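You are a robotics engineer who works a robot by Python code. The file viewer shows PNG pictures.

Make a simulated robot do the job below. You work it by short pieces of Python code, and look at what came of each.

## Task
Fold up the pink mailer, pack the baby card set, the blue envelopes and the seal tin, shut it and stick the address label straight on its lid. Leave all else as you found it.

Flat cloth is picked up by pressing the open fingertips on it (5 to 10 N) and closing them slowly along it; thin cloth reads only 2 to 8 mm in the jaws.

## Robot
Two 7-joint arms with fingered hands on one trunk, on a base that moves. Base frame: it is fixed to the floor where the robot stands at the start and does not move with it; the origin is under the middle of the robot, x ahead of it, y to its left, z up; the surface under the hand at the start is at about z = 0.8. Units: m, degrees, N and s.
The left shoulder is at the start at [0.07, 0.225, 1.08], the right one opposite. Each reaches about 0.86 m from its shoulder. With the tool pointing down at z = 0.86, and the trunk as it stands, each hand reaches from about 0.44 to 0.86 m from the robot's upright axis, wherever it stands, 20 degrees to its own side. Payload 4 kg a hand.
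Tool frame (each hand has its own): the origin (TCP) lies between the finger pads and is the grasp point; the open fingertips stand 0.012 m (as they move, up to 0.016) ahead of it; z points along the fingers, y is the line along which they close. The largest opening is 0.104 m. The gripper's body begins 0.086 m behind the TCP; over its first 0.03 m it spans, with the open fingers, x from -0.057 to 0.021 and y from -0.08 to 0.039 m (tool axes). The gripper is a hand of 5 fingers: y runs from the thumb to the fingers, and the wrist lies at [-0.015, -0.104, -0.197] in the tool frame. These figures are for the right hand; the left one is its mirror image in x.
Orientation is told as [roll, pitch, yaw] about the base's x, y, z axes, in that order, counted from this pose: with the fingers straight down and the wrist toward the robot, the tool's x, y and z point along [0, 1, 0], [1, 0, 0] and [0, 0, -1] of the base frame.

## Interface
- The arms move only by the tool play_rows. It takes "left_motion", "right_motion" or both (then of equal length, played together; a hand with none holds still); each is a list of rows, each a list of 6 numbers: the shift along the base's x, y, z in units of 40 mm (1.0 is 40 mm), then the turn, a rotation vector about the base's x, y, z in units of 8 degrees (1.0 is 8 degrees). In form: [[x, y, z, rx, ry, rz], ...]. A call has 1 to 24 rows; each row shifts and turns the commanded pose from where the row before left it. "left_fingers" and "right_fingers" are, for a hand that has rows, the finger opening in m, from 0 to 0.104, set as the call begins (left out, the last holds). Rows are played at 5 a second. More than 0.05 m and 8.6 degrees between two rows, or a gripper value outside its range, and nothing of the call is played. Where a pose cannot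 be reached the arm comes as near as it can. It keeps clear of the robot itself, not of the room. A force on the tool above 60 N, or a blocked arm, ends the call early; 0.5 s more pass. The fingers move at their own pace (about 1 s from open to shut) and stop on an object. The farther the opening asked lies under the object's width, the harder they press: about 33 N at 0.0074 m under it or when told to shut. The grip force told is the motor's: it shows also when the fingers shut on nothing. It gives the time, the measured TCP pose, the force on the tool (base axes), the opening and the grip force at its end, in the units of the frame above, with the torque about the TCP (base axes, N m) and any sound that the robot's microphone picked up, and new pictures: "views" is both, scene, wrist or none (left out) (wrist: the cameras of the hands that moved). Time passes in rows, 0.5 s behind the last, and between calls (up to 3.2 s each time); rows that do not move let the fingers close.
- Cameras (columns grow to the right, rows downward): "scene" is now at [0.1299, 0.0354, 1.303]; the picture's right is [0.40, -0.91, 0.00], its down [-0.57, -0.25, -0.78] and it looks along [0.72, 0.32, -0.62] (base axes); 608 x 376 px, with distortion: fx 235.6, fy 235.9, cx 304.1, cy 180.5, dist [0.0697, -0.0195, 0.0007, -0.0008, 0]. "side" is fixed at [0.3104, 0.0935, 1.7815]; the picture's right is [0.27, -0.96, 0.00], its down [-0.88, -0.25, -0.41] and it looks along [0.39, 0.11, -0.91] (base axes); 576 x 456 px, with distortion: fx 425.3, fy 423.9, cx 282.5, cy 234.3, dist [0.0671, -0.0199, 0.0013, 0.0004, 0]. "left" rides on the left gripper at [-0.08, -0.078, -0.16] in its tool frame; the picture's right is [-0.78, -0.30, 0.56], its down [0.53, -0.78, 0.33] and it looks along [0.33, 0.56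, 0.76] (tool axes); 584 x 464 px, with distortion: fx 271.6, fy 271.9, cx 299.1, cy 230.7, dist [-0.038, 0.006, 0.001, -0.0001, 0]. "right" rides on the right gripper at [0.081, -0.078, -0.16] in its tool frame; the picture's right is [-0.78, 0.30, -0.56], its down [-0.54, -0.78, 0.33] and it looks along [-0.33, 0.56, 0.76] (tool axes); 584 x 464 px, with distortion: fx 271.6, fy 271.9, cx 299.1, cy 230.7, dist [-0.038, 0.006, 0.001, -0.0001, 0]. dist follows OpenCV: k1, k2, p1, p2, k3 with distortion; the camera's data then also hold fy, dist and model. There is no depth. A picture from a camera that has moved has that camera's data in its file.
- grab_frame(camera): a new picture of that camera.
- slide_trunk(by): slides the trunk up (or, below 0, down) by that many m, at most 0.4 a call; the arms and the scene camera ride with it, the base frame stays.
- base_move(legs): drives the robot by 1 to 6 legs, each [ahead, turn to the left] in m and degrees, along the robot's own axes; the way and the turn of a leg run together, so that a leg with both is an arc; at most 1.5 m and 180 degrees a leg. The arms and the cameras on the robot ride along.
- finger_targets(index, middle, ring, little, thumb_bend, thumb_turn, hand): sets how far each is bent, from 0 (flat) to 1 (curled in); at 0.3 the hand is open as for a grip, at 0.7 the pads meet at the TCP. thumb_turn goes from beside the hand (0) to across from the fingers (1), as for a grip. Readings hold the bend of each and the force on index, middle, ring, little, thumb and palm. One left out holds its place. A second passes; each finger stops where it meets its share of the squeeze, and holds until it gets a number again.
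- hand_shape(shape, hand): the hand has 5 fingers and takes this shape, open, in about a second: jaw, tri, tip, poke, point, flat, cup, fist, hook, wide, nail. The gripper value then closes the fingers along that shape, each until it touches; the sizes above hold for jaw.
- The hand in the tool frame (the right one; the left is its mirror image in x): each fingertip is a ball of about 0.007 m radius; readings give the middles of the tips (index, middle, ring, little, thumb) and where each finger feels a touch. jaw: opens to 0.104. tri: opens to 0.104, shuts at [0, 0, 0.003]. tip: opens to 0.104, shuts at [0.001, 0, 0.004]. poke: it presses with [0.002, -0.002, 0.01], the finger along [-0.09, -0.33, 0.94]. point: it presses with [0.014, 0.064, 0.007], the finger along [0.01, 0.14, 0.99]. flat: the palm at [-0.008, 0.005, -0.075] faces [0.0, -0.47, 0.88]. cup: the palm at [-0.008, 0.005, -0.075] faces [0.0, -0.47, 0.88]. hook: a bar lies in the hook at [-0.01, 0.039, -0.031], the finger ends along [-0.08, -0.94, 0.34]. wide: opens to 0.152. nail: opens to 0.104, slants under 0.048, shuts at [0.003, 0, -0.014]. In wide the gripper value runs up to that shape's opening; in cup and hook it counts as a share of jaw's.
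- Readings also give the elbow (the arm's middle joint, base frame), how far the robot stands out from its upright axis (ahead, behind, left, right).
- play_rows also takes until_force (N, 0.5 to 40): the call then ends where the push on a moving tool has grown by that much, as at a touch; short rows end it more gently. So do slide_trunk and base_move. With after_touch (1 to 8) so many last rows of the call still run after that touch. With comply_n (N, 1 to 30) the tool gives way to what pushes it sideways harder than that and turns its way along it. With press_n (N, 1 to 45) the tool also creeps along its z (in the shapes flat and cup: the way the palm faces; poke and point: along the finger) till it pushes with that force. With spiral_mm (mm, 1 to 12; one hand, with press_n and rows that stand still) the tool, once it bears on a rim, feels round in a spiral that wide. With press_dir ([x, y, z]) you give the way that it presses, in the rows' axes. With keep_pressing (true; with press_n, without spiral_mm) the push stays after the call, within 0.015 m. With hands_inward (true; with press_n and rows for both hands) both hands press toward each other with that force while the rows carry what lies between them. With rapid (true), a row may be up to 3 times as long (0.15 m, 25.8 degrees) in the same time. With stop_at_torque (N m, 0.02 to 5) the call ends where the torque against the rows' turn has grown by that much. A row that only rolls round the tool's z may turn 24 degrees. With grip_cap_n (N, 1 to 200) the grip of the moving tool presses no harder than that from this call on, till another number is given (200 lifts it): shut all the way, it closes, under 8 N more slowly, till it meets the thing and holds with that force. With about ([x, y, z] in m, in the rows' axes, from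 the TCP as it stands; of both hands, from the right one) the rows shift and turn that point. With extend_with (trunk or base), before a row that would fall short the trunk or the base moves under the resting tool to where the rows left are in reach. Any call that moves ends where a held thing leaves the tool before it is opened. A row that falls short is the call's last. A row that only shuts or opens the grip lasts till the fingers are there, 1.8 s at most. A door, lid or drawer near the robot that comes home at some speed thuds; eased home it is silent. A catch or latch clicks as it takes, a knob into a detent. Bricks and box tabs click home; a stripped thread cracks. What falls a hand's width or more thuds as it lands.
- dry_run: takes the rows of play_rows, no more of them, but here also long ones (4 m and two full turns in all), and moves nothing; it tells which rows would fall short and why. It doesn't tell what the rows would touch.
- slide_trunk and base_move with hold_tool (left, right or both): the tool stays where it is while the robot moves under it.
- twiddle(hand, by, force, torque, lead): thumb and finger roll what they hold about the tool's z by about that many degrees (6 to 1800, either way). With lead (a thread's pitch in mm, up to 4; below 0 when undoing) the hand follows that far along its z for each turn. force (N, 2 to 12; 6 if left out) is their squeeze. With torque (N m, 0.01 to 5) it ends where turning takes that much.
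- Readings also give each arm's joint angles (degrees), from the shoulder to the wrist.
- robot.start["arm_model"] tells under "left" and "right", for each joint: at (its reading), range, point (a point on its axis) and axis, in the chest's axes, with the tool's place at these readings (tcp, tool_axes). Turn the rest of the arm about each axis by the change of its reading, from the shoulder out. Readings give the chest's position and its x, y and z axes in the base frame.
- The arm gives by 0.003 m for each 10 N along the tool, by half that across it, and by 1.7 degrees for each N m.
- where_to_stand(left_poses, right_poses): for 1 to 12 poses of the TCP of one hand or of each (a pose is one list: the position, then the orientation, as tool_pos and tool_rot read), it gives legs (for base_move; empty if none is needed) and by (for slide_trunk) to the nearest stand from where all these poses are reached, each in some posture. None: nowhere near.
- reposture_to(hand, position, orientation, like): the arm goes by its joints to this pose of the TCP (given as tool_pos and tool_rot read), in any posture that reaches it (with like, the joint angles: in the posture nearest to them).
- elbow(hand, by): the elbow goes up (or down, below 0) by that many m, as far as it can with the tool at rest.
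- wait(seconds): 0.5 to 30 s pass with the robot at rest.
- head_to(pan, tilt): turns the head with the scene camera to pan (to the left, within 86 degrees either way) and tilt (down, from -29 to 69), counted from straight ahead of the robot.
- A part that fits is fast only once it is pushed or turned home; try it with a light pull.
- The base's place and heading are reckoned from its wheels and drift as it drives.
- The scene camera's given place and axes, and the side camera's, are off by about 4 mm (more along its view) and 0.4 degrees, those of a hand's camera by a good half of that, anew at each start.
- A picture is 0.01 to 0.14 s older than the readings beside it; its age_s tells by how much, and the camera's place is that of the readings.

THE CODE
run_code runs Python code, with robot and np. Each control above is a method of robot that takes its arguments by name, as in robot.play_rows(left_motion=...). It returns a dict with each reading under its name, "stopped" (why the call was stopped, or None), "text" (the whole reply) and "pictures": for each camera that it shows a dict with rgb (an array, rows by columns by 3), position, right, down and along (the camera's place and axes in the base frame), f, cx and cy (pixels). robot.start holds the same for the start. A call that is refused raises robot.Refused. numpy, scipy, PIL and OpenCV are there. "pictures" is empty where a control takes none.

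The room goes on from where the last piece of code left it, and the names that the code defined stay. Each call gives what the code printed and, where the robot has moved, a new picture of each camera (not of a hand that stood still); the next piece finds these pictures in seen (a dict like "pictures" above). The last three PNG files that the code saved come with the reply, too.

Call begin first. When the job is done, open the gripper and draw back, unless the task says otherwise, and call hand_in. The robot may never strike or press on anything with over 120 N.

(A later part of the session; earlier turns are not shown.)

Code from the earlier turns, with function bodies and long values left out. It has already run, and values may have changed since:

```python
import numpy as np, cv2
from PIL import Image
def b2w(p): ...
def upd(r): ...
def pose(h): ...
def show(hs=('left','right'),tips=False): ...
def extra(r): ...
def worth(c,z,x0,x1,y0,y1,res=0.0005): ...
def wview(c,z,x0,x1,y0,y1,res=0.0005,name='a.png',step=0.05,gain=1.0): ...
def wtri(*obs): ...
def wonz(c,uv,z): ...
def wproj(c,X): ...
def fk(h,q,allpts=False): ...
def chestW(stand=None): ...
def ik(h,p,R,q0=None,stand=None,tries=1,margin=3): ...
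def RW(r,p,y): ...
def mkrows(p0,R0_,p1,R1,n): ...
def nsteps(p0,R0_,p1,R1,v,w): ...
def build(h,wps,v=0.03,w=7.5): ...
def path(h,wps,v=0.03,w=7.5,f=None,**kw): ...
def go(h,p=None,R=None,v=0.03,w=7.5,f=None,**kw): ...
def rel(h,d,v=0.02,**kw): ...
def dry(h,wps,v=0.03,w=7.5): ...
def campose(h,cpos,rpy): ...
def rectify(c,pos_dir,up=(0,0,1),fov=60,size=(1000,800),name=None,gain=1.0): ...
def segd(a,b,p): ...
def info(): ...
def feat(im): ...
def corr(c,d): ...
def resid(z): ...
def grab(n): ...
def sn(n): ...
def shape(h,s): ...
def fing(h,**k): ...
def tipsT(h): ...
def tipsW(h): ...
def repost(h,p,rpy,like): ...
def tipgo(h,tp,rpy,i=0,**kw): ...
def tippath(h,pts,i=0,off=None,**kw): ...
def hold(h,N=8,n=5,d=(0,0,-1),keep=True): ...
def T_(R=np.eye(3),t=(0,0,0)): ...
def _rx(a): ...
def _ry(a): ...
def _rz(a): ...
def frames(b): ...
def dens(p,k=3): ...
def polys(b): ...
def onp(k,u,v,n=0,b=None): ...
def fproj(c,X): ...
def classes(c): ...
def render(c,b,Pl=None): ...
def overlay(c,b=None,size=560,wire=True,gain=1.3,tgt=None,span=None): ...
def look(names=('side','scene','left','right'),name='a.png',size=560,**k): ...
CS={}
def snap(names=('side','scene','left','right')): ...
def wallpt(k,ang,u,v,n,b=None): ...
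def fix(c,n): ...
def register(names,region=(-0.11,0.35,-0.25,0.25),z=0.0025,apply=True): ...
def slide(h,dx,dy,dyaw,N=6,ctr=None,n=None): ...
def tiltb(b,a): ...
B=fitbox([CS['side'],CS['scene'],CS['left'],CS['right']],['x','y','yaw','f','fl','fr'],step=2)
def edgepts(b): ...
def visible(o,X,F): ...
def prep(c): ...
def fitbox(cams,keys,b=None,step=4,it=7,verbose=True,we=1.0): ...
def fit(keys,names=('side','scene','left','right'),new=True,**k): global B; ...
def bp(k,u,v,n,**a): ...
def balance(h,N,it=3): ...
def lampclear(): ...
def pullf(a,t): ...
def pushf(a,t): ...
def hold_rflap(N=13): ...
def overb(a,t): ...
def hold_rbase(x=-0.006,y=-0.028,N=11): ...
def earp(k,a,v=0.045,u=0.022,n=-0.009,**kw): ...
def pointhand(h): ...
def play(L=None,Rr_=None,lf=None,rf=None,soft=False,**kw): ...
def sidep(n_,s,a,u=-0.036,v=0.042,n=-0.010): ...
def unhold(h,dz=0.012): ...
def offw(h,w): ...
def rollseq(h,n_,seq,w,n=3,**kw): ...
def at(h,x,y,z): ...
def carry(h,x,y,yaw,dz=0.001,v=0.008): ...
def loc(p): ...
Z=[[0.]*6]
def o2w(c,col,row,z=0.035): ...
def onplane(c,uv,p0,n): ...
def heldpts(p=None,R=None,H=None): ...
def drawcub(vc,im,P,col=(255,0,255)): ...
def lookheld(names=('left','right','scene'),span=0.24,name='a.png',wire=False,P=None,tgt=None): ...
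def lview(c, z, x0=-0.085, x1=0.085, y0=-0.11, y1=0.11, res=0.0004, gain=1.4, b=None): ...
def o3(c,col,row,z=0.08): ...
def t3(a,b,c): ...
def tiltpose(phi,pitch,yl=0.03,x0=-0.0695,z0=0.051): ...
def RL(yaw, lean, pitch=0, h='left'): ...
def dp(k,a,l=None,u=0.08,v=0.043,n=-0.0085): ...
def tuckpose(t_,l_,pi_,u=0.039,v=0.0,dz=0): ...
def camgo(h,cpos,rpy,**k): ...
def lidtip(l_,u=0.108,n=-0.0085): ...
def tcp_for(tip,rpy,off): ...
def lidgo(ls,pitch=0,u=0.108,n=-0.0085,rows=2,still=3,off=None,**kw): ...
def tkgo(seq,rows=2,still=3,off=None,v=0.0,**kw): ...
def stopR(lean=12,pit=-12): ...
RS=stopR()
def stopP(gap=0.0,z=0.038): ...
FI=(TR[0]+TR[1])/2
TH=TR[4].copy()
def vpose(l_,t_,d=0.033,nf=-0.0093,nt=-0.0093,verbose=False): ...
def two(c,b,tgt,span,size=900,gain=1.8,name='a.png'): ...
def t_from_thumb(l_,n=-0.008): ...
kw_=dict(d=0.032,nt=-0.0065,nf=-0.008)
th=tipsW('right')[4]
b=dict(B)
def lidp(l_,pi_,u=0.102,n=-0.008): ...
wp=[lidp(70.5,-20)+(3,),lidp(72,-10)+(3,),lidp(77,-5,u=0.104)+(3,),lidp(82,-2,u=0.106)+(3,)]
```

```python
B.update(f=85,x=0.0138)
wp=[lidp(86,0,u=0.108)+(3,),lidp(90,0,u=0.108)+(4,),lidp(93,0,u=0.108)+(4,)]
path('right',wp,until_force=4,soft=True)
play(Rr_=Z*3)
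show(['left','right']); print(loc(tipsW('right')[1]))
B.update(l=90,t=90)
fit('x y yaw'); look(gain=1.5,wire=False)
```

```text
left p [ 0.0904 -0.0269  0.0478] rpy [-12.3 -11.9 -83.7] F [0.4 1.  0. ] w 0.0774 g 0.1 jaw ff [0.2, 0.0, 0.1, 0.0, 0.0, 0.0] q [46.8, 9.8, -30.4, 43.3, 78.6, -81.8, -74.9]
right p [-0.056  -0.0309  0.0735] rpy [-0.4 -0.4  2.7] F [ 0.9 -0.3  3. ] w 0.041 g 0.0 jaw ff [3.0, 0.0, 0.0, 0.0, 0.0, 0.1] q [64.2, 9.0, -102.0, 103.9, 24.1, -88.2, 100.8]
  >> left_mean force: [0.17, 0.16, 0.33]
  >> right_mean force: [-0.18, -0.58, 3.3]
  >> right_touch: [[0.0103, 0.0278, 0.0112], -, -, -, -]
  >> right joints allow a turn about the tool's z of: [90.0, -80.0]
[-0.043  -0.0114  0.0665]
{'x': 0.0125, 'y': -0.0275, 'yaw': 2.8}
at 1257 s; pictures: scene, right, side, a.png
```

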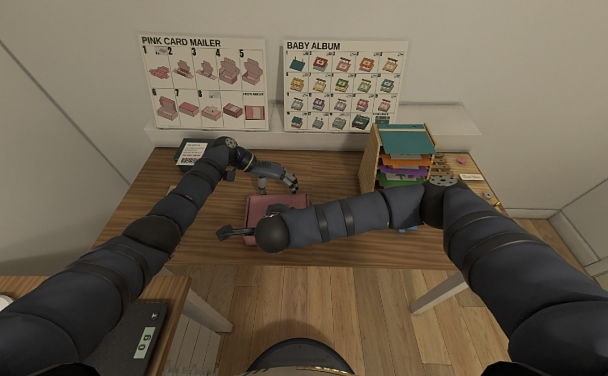

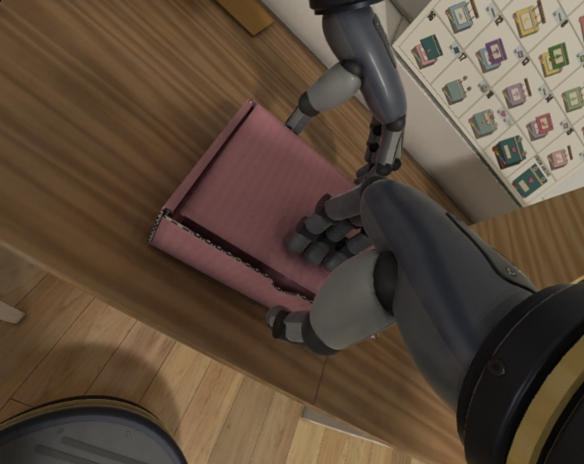

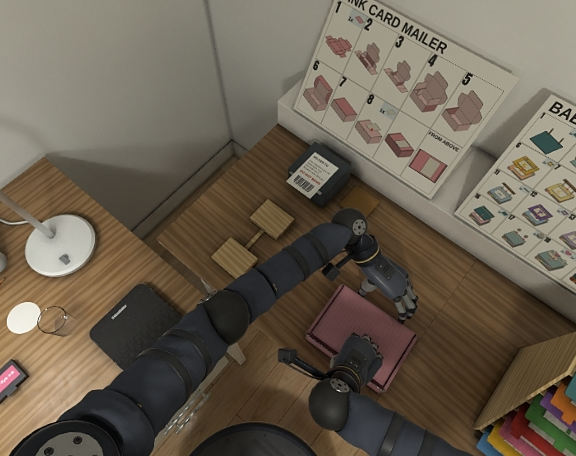

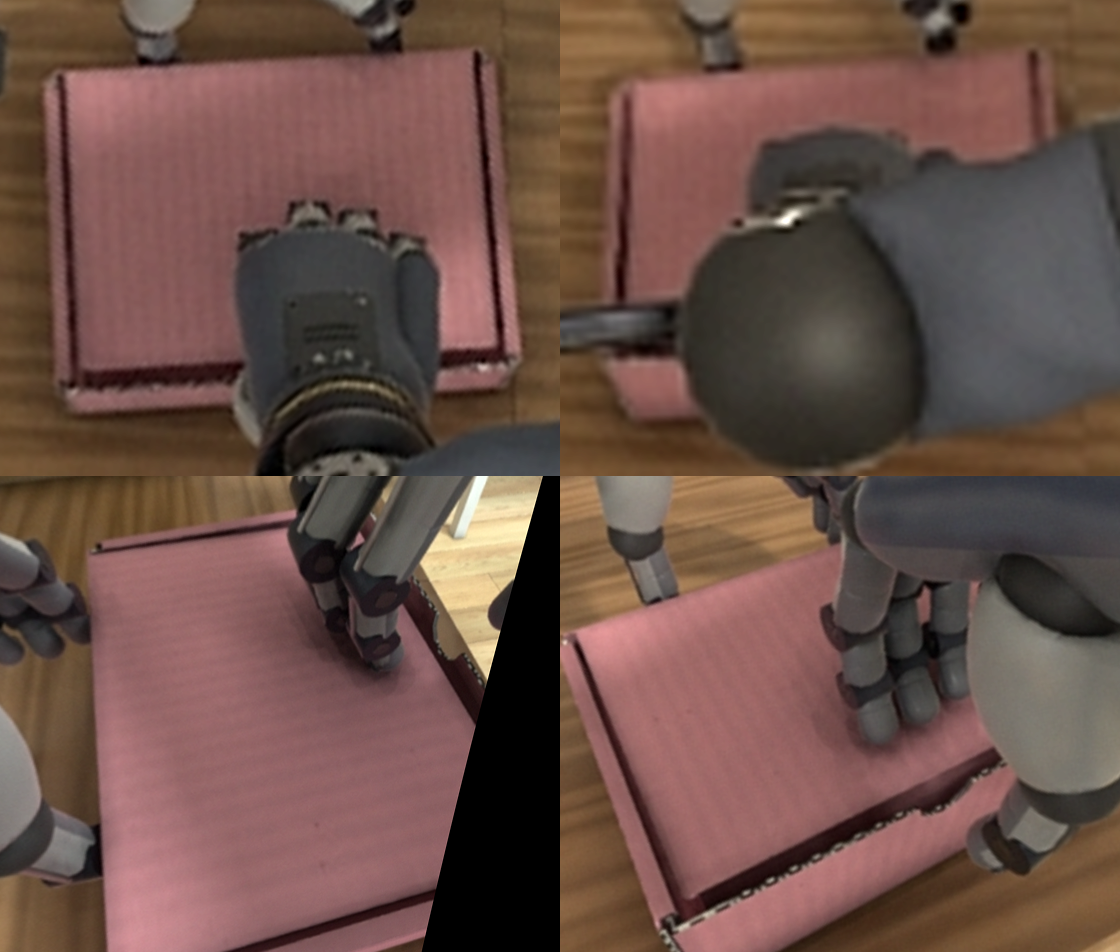

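```python
upd(robot.wait(seconds=25)); show(['right'])
rel('right',[0,0,0.025],v=0.01)
upd(robot.wait(seconds=2))
snap()
b=dict(B); b.update(l=90,t=90,f=85)
two(CS['right'],b,at('r',-0.04,0.04,0.06),0.18,size=800)
```

```text
right p [-0.0564 -0.0307  0.0738] rpy [-0.3 -0.3  2.7] F [ 0.2 -0.   3.5] w 0.0407 g 0.1 jaw ff [3.3, 0.1, 0.1, 0.1, 0.0, 0.0] q [64.2, 9.0, -102.0, 104.1, 24.1, -88.2, 100.8]
  >> left_mean force: [0.18, -0.02, -0.03]
  >> right_mean force: [0.08, 0.27, 3.19]
  >> right_touch: [[0.0104, 0.0282, 0.0124], -, -, -, -]
at 1285 s; pictures: scene, right, side, a.png
```

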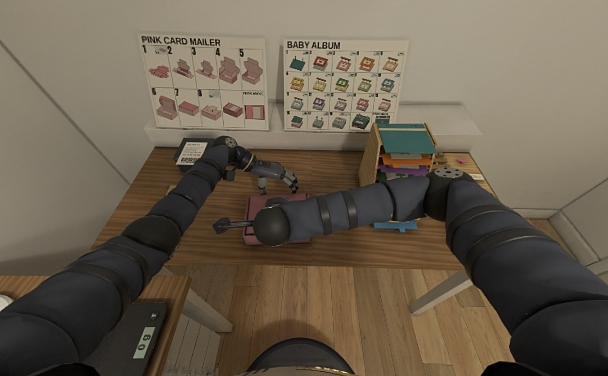

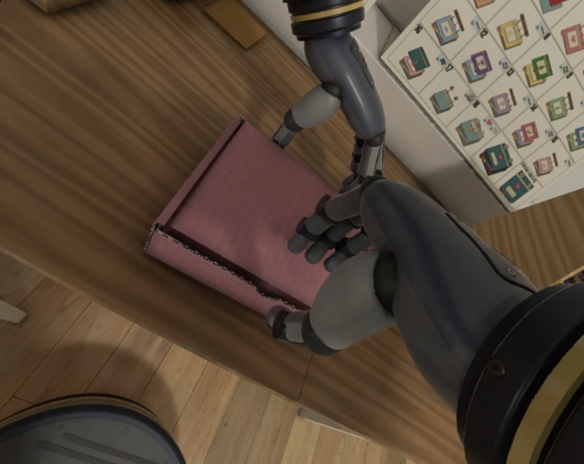

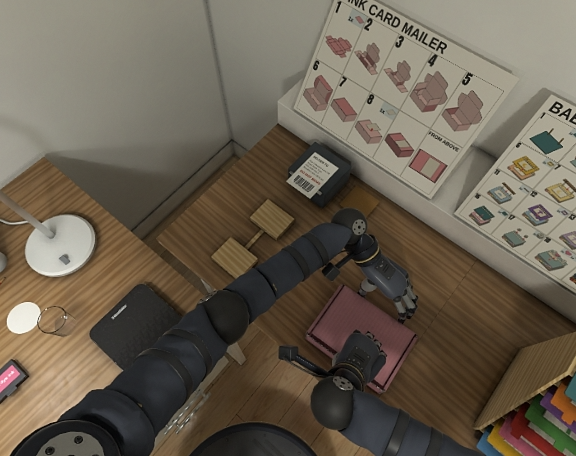

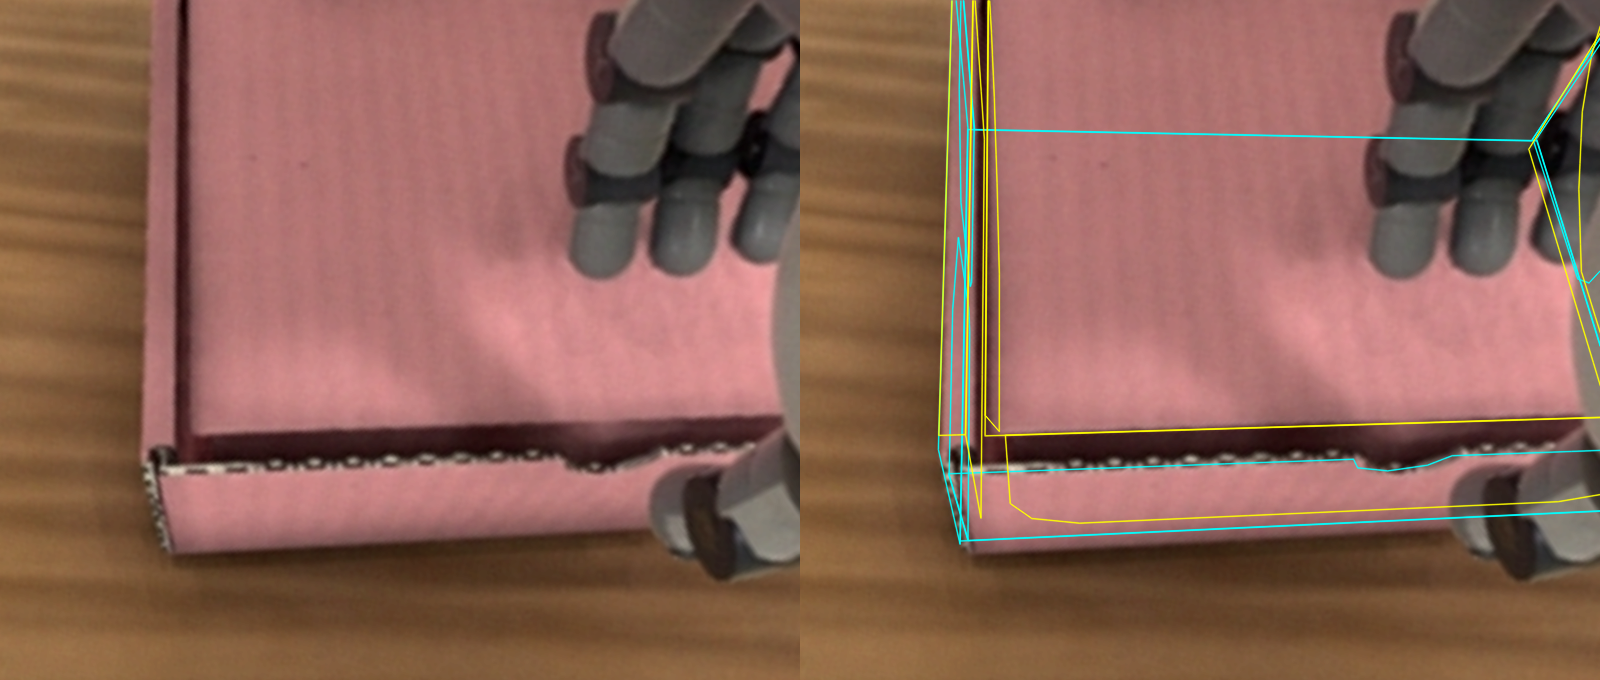

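```python
r_=[0,-32,B['yaw']]
def thp(xl,z,yl=0.0): return at('r',xl,yl,z)-RW(*r_)@TH
path('right',[(thp(-0.092,0.075),r_),(thp(-0.088,0.052),r_,3)])
path('right',[(thp(-0.066,0.052),r_,10)],until_force=3.5,soft=True)
upd(robot.wait(seconds=20))
show(['left','right']); print(loc(tipsW('right')[4]))
snap(); b=dict(B); b.update(l=90,t=90,f=90)
two(CS['right'],b,at('r',-0.04,0.04,0.06),0.18,size=800)
```

```text
left p [ 0.0904 -0.0261  0.0465] rpy [-12.3 -11.9 -83.6] F [ 1.7 -0.1 -0.3] w 0.0771 g 1.2 jaw ff [1.3, 0.0, 0.1, 0.1, 0.7, 0.0] q [47.0, 9.8, -30.4, 43.2, 78.6, -81.8, -74.8]
right p [-0.0409 -0.0308  0.0683] rpy [ -0.1 -31.9   2.8] F [-2.5  0.  -1.3] w 0.0404 g 0.1 jaw ff [0.0, 0.0, 0.1, 0.0, 2.3, 0.0] q [52.5, 7.6, -110.8, 101.6, -19.0, -97.9, 107.4]
  >> left_mean force: [2.1, -1.18, 0.01]
  >> left_touch: [[-0.0123, 0.0458, 0.0022], -, -, -, [-0.0055, -0.0458, 0.0045]]
  >> right_mean force: [-2.05, 1.29, -0.63]
  >> right_touch: [-, -, -, -, [0.0002, -0.022, 0.0057]]
[-0.076  -0.0005  0.0481]
at 1309 s; pictures: scene, right, side, a.png
```

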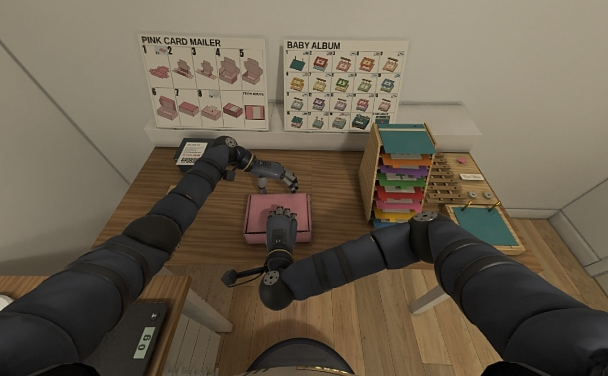

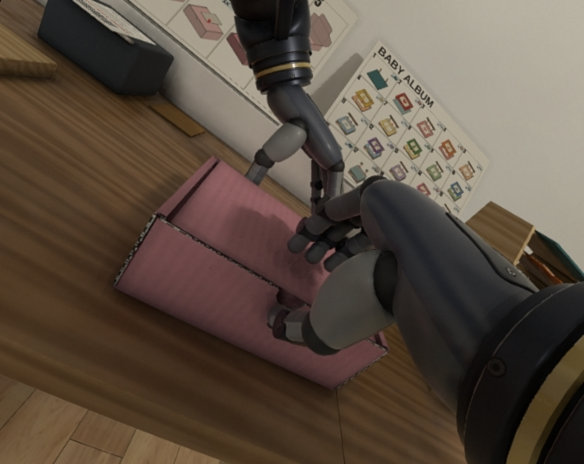

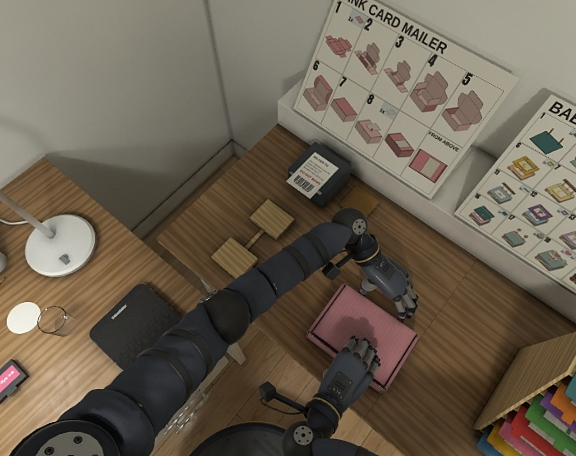

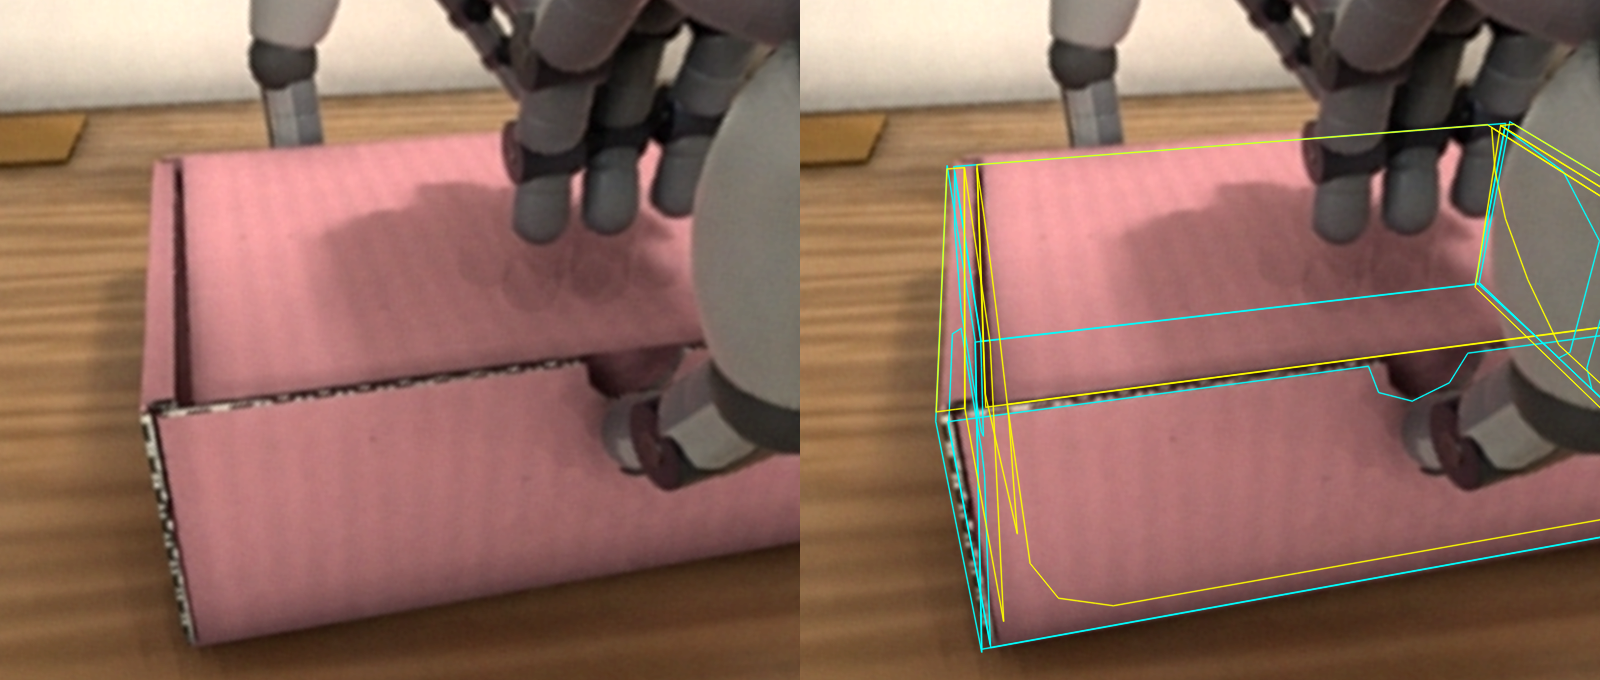

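```python
path('right',[(thp(-0.092,0.053),r_,5),(thp(-0.095,0.10),r_)])
path('left',[(stopP(0.02,0.047),RS,3),(stopP(0.025,0.16),RS)])
path('right',[([-0.03,-0.10,0.19],[0,-15,15])])
path('left',[([0.08,0.15,0.22],[0,-15,-55]),([0.08,0.25,0.24],[0,-20,-10])])
show(['left','right']); info()
B.update(l=90.5,t=90,f=87)
fit('x y yaw',names=('side','scene','right')); look(gain=1.4,names=('side','right'),size=800,wire=False)
```

```text
left p [0.0777 0.2501 0.242 ] rpy [ -0.1 -19.8  -9.7] F [-1.  -0.5 -1. ] w 0.0795 g 0.1 jaw ff [0.0, 0.1, 0.0, 0.0, 0.0, 0.0] q [14.0, 39.7, 4.3, 113.4, 42.8, -67.5, 3.6]
right p [-0.0288 -0.1009  0.1899] rpy [  0.5 -15.2  14.6] F [0.8 0.4 0.2] w 0.0406 g 0.2 jaw ff [0.0, 0.0, 0.0, 0.1, 0.0, 0.1] q [58.5, 29.3, -84.3, 127.3, 10.9, -87.1, 78.0]
  >> left joints allow a turn about the tool's z of: [190.0, -140.0]
chest [-0.4885 -0.0971  0.4707] head 0.4 elbows [-0.343  0.342  0.231] [-0.163 -0.467  0.316]
lamp clearance 0.218
{'x': 0.0144, 'y': -0.0295, 'yaw': 2.2}
at 1318 s; pictures: scene, right, left, side, a.png
```

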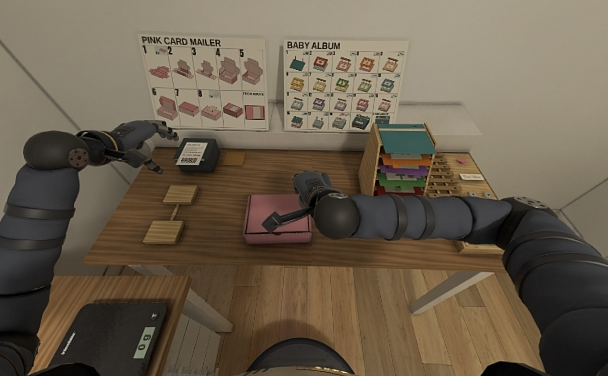

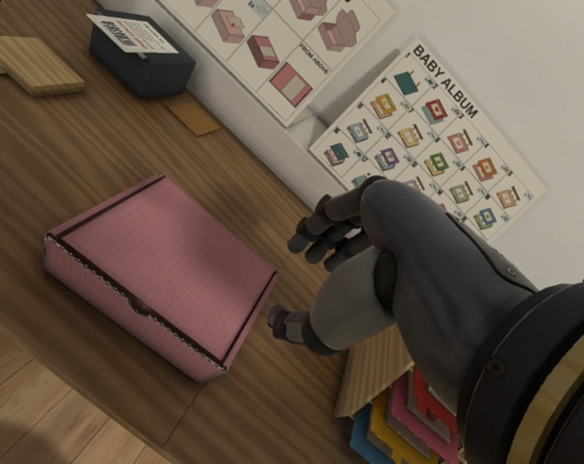

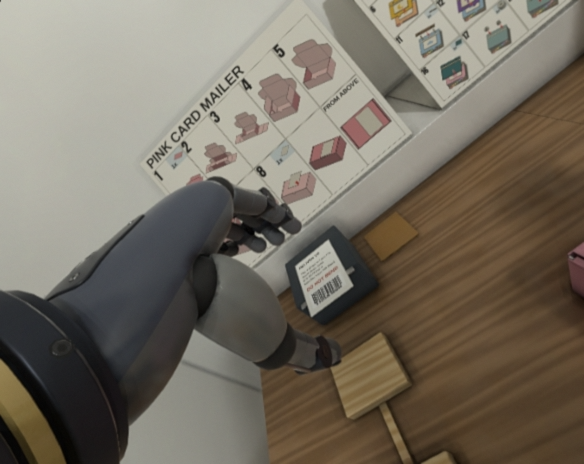

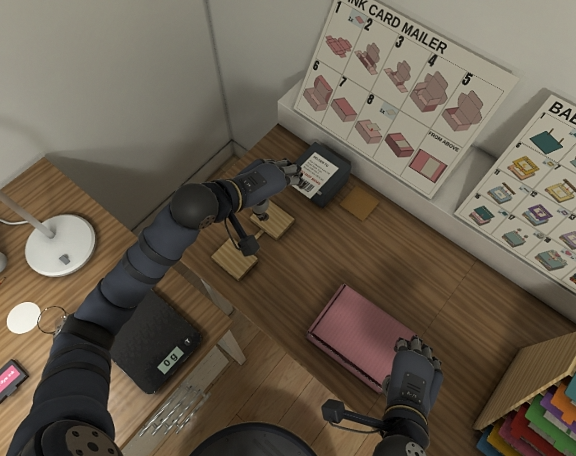

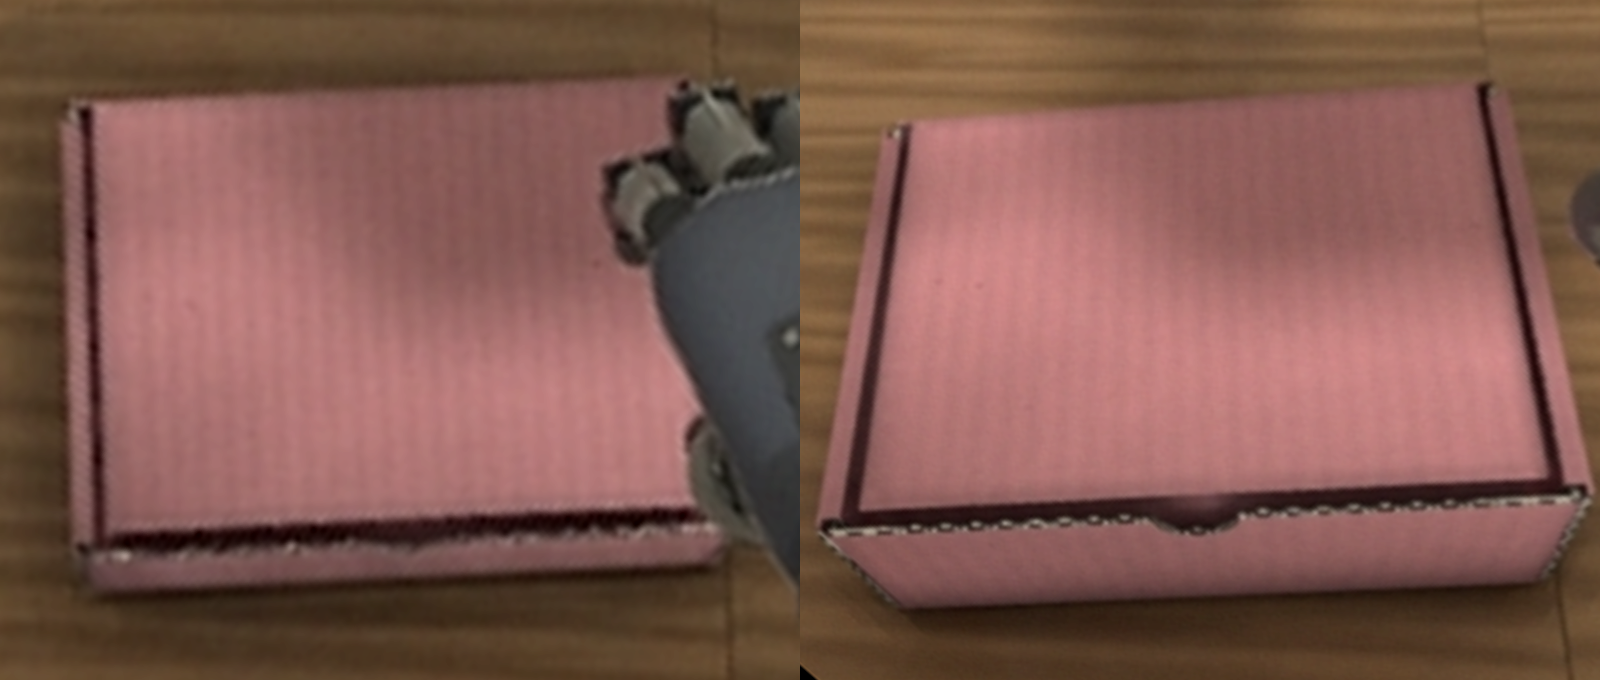

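```python
path('right',[([-0.05,-0.17,0.22],[0,-15,25])])
go('left',[0.15,0.235,0.20],[0,-35,5]); show(['left']); info()
c1=grab('left')
a=rectify(c1,[0.25,0.30,0.07],up=(0,0,1),fov=45,size=(800,680),gain=1.5)['rgb']
b_=rectify(c1,[0.40,0.13,0.15],up=(0,0,1),fov=60,size=(800,680),gain=1.3)['rgb']
Image.fromarray(np.hstack([a,b_])).save('a.png')
```

```text
left p [0.1507 0.2355 0.2014] rpy [  0.  -35.1   4.7] F [-0.1  0.9 -0.9] w 0.0795 g 0.1 jaw ff [0.1, 0.0, 0.0, 0.1, 0.0, 0.1] q [13.5, 21.7, 0.8, 105.1, 10.9, -46.7, 11.9]
  >> left joints allow a turn about the tool's z of: [220.0, -40.0]
chest [-0.4901 -0.0959  0.4683] head 0.4 elbows [-0.331  0.252  0.176] [-0.208 -0.554  0.364]
lamp clearance 0.246
at 1320 s; pictures: scene, right, left, side, a.png
```

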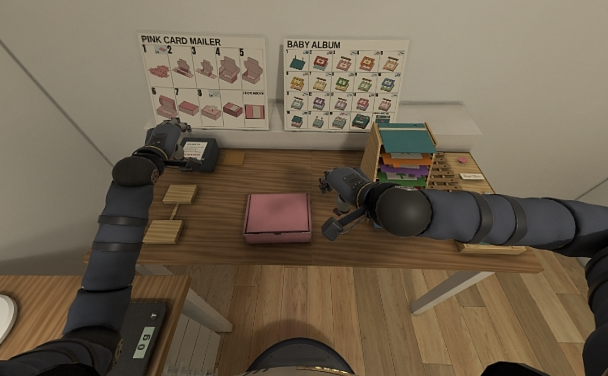

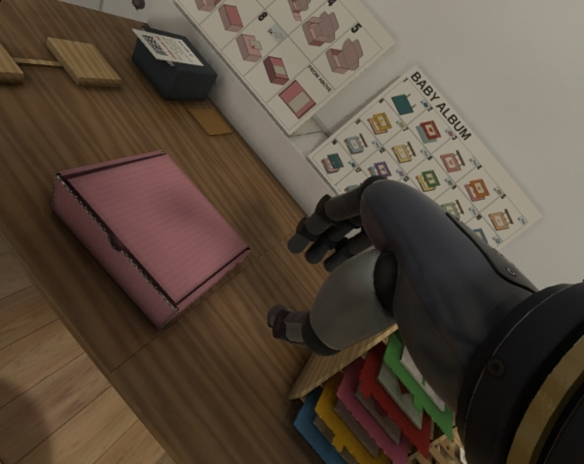

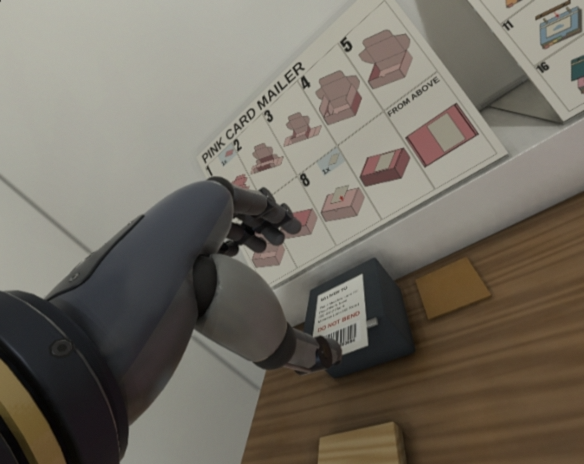

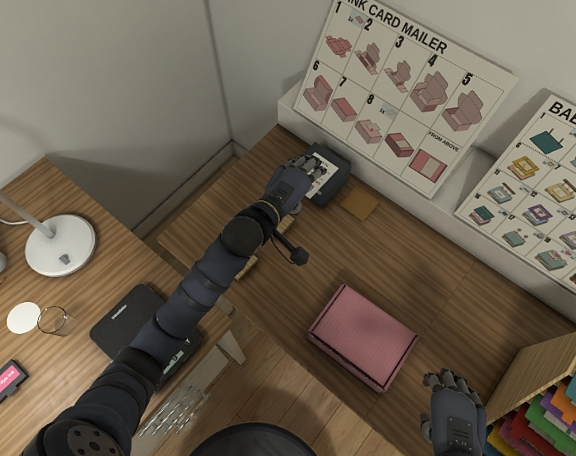

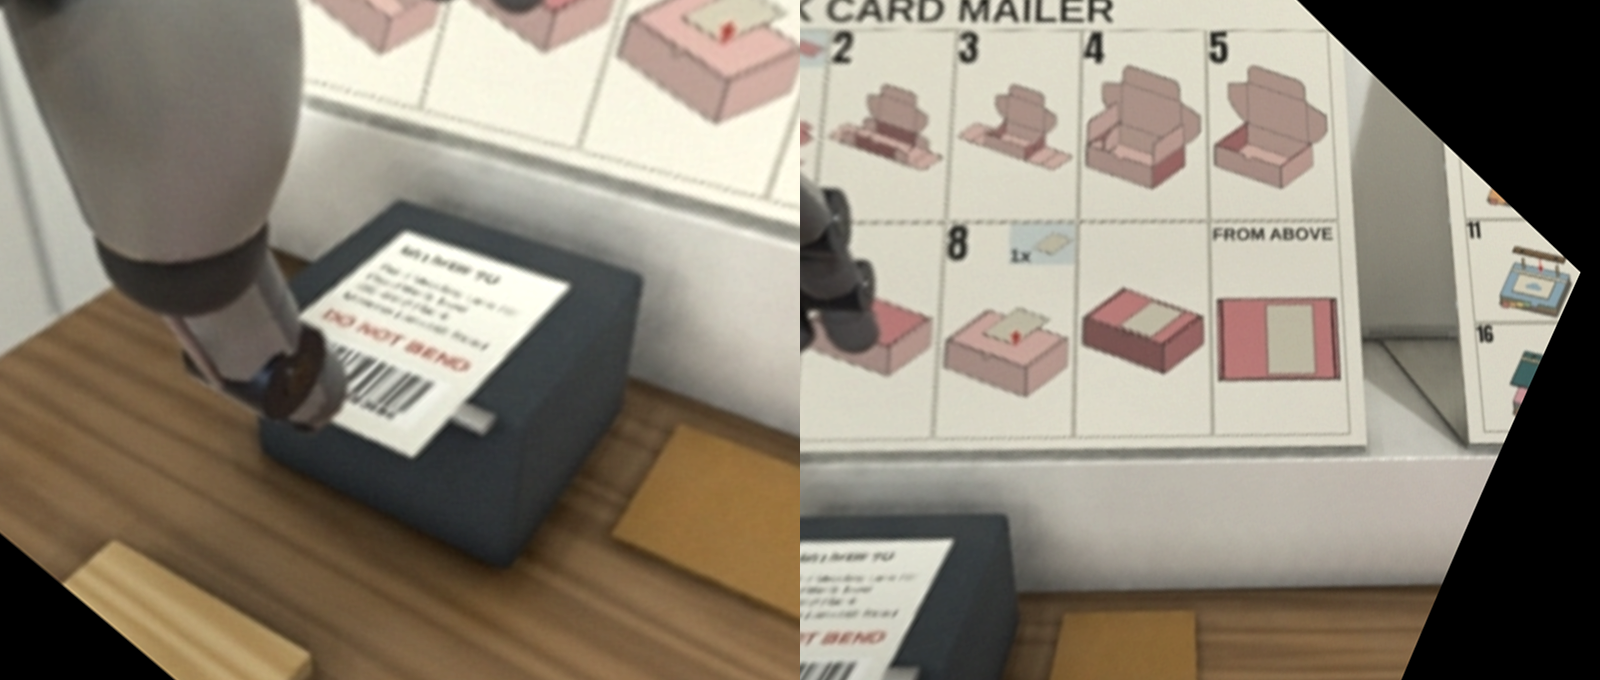

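```python
go('left',[0.13,0.33,0.21],[0,-30,5]); play(L=Z*1)
c2=grab('left'); cs_=grab('side'); cr_=grab('right')
def corners(c,z=0.074,box=(0.17,0.34,0.23,0.37),res=0.0005):
    xs=np.arange(box[1],box[0],-res); ys=np.arange(box[3],box[2],-res)
    X,Y=np.meshgrid(xs,ys,indexing='ij'); Pw=np.stack([X,Y,np.full_like(X,z)],-1).reshape(-1,3)
    uv=fproj(c,Pw).reshape(X.shape+(2,)).astype(np.float32)
    im=cv2.remap(c['rgb'],uv[...,0],uv[...,1],cv2.INTER_CUBIC)
    return im,xs,ys
ims=[]
for c in (c1,c2,cs_,cr_):
    im,xs,ys=corners(c); im=np.clip(im.astype(float)*1.3,0,255).astype(np.uint8).copy()
    for x_,y_ in [(0.194,0.259),(0.194,0.3365),(0.3105,0.259),(0.3105,0.3365)]:
        cv2.drawMarker(im,(int(round((ys[0]-y_)/0.0005)),int(round((xs[0]-x_)/0.0005))),(0,255,0),cv2.MARKER_CROSS,9,1)
    ims.append(cv2.resize(im,None,fx=1.5,fy=1.5,interpolation=cv2.INTER_CUBIC))
Image.fromarray(np.hstack(ims)).save('a.png')
```

```text
at 1322 s; pictures: scene, left, side, a.png
```

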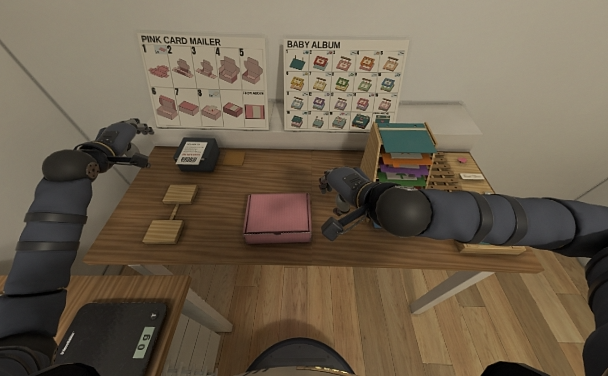

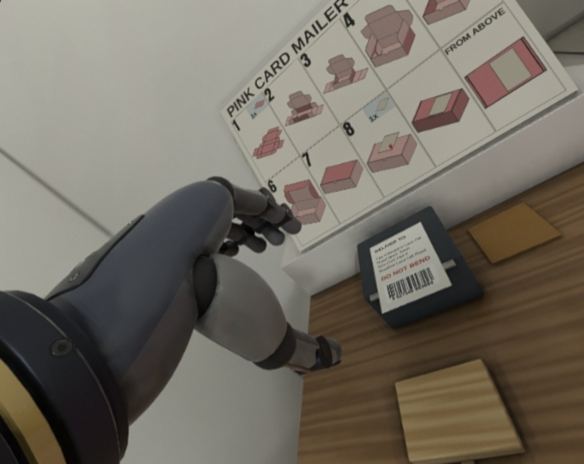

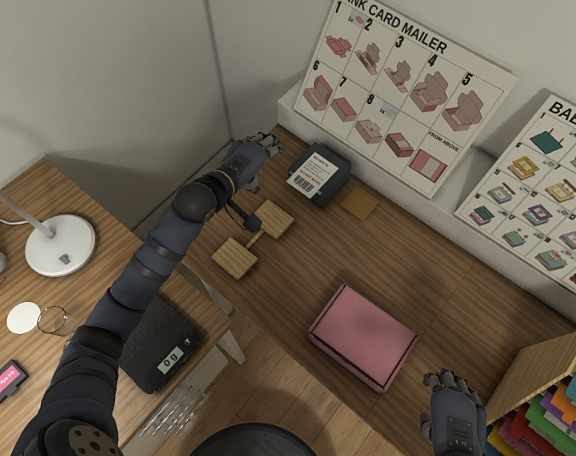

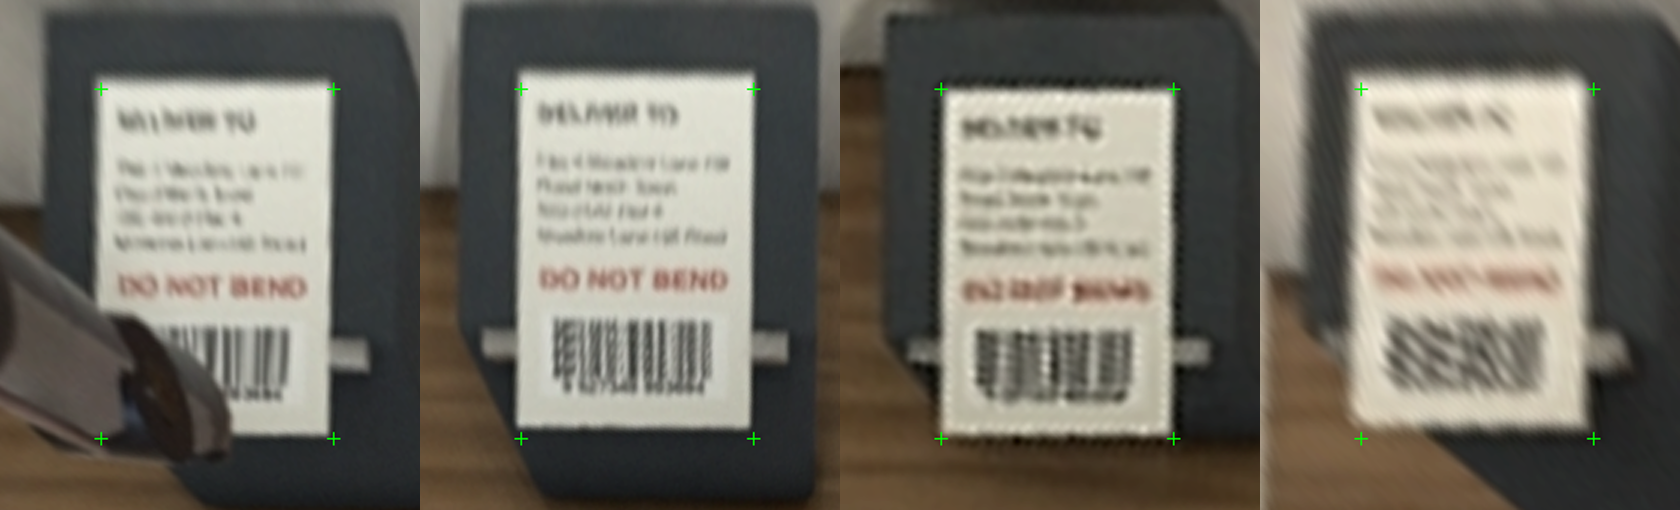

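```python
shape('left','tri'); play(L=Z*5,lf=0.024)
print(tipsT('left'))
rl=[0,-60,0]
print(ik('left',[0.2055,0.2985,0.078],RW(*rl)))
dry('left',[([0.14,0.2985,0.14],rl),([0.16,0.2985,0.08],rl),([0.2055,0.2985,0.078],rl)])
path('left',[([0.14,0.2985,0.15],rl)])
path('left',[([0.16,0.2985,0.10],rl,4)],until_force=4)
show(['left'],tips=True); info()
```

```text
[[-0.0093  0.0195  0.0045]
 [ 0.009   0.0192  0.0042]
 [ 0.0253 -0.0067 -0.055 ]
 [ 0.0359 -0.0093 -0.063 ]
 [ 0.     -0.0198  0.0036]]
(np.float64(0.0), array([ 20.,  27., -14.,  55.,  18.,  25.,  13.]), array([-0.306,  0.274,  0.195]))
every row is in reach
left fingertips at the last pose, as now bent (base frame): [[0.847, 0.171, 0.892], [0.854, 0.187, 0.892], [0.802, 0.228, 0.899], [0.8, 0.241, 0.901], [0.832, 0.187, 0.859]]
left p [0.1565 0.2974 0.0986] rpy [  0.2 -60.   -0.2] F [-0.8  0.6  0.3] w 0.0229 g 0.0 tri ff [0.0, 0.0, 0.0, 0.0, 0.1, 0.1] q [7.8, 31.6, -10.6, 72.6, 30.6, 19.4, 2.6]
   tips [[0.1701, 0.2881, 0.1132], [0.1697, 0.3064, 0.1131], [0.1055, 0.3227, 0.1203], [0.0973, 0.3333, 0.1221], [0.1497, 0.2975, 0.0797]]
  >> left joints allow a turn about the tool's z of: [270.0, -40.0]
chest [-0.4904 -0.0979  0.4677] head 0.4 elbows [-0.364  0.298  0.192] [-0.208 -0.554  0.364]
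lamp clearance 0.223
at 1329 s; pictures: scene, left, side
```

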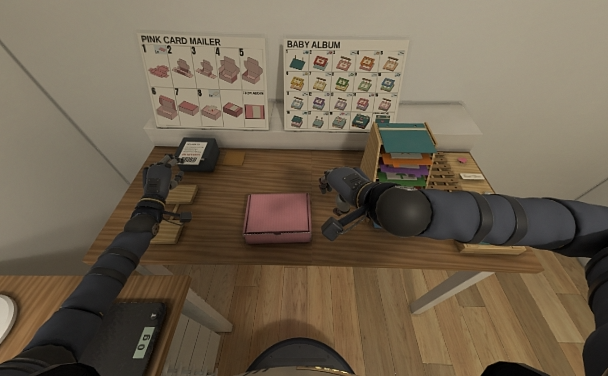

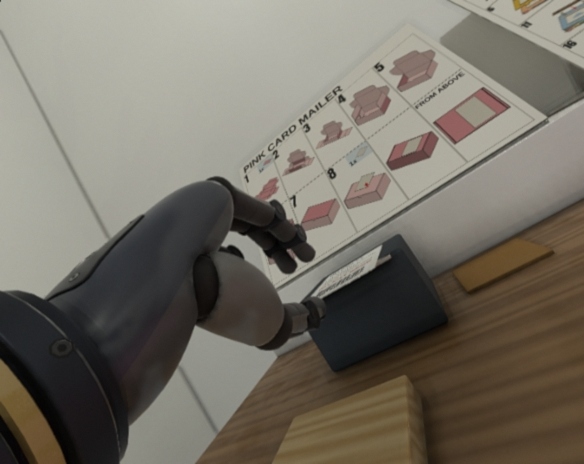

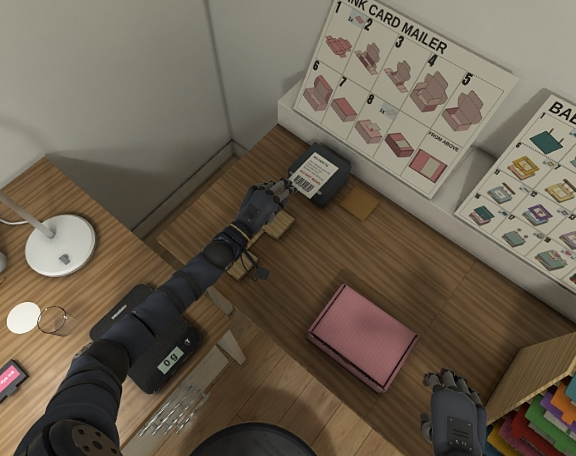

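```python
c3=grab('left'); cr_=grab('right')
v3=rectify(c3,[0.23,0.29,0.075],up=(0,0,1),fov=32,size=(900,500),gain=1.6)
v2=rectify(c2,[0.245,0.298,0.075],up=(0,0,1),fov=32,size=(700,500),gain=1.3)
vr=rectify(cr_,[0.02,0.30,0.06],up=(0,0,1),fov=45,size=(1600,600),gain=1.5)
for v_ in (v3,v2):
    for x_,y_ in [(0.1945,0.2595),(0.1945,0.337),(0.311,0.2595),(0.311,0.337)]:
        uv=fproj(v_,np.array([[x_,y_,0.076]]))[0]; cv2.drawMarker(v_['rgb'],(int(round(uv[0])),int(round(uv[1]))),(0,255,0),cv2.MARKER_CROSS,11,1)
Image.fromarray(np.vstack([np.hstack([v3['rgb'],v2['rgb']]),vr['rgb']])).save('a.png')
print(b2w(c3['position']))
```

```text
[-0.0163  0.2197  0.1114]
at 1329 s; pictures: a.png
```

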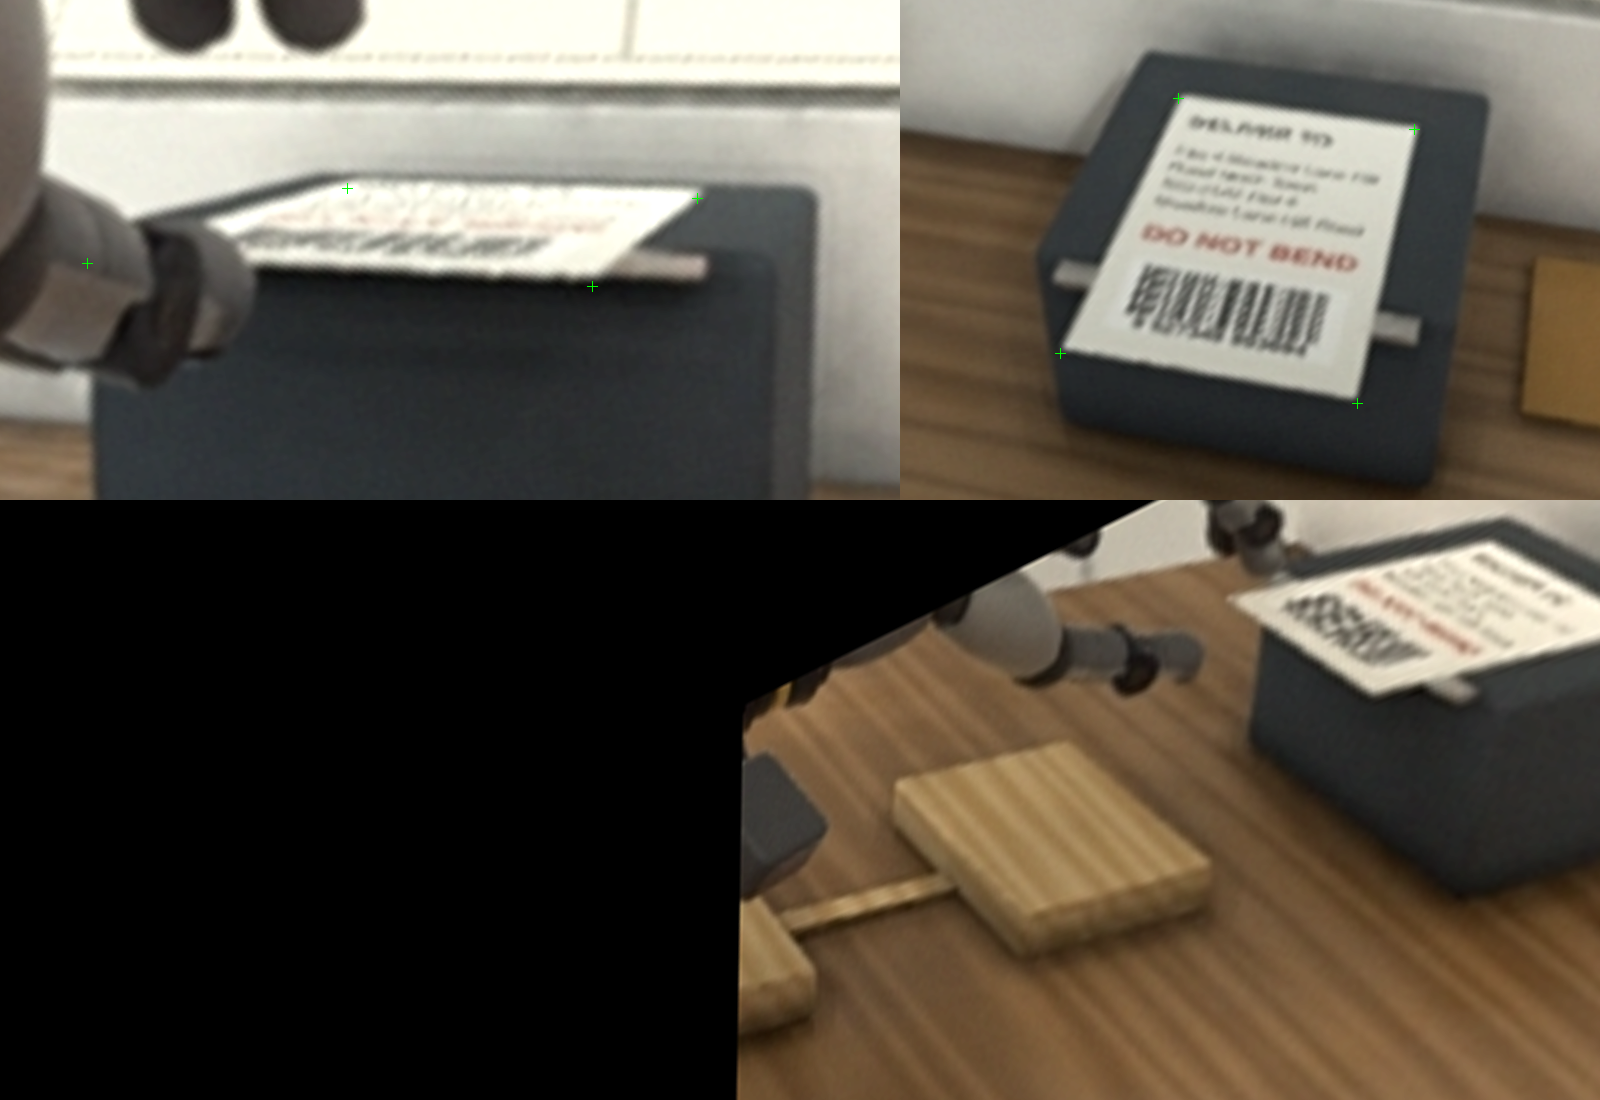

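```python
path('left',[([0.172,0.2985,0.079],rl,5)],until_force=3); show(['left'])
go('left',[0.174,0.2985,0.079],rl)
path('left',[([0.2045,0.2985,0.079],rl,8)],until_force=3); show(['left'],tips=True)
def lablook(tgt=(0.215,0.2985,0.077),name='a.png',fl=30,fr=16):
    cl=grab('left'); cr_=grab('right')
    a=rectify(cl,list(tgt),up=(0,0,1),fov=fl,size=(800,600),gain=1.6)['rgb']
    b_=rectify(cr_,list(tgt),up=(0,0,1),fov=fr,size=(800,600),gain=1.6)['rgb']
    Image.fromarray(np.hstack([a,b_])).save(name); return cl,cr_
lablook(fl=40)
```

```text
left p [0.1745 0.2989 0.0817] rpy [ -0.  -60.   -0.4] F [ 0.8 -0.2 -0.5] w 0.0229 g 0.1 tri ff [0.0, 0.0, 0.0, 0.1, 0.0, 0.0] q [12.7, 31.0, -14.8, 64.2, 29.3, 23.7, 4.9]
  >> left joints allow a turn about the tool's z of: [270.0, -50.0]
left p [0.2058 0.2984 0.0785] rpy [  0.3 -60.   -0.3] F [ 0.1 -0.2 -0.5] w 0.0229 g 0.0 tri ff [0.0, 0.1, 0.1, 0.1, 0.0, 0.0] q [20.6, 29.9, -20.3, 54.5, 29.3, 26.7, 6.7]
   tips [[0.2195, 0.2891, 0.0931], [0.2191, 0.3074, 0.0931], [0.1549, 0.3236, 0.1003], [0.1466, 0.3342, 0.102], [0.1991, 0.2985, 0.0596]]
  >> left joints allow a turn about the tool's z of: [270.0, -50.0]
at 1334 s; pictures: scene, left, side, a.png
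```

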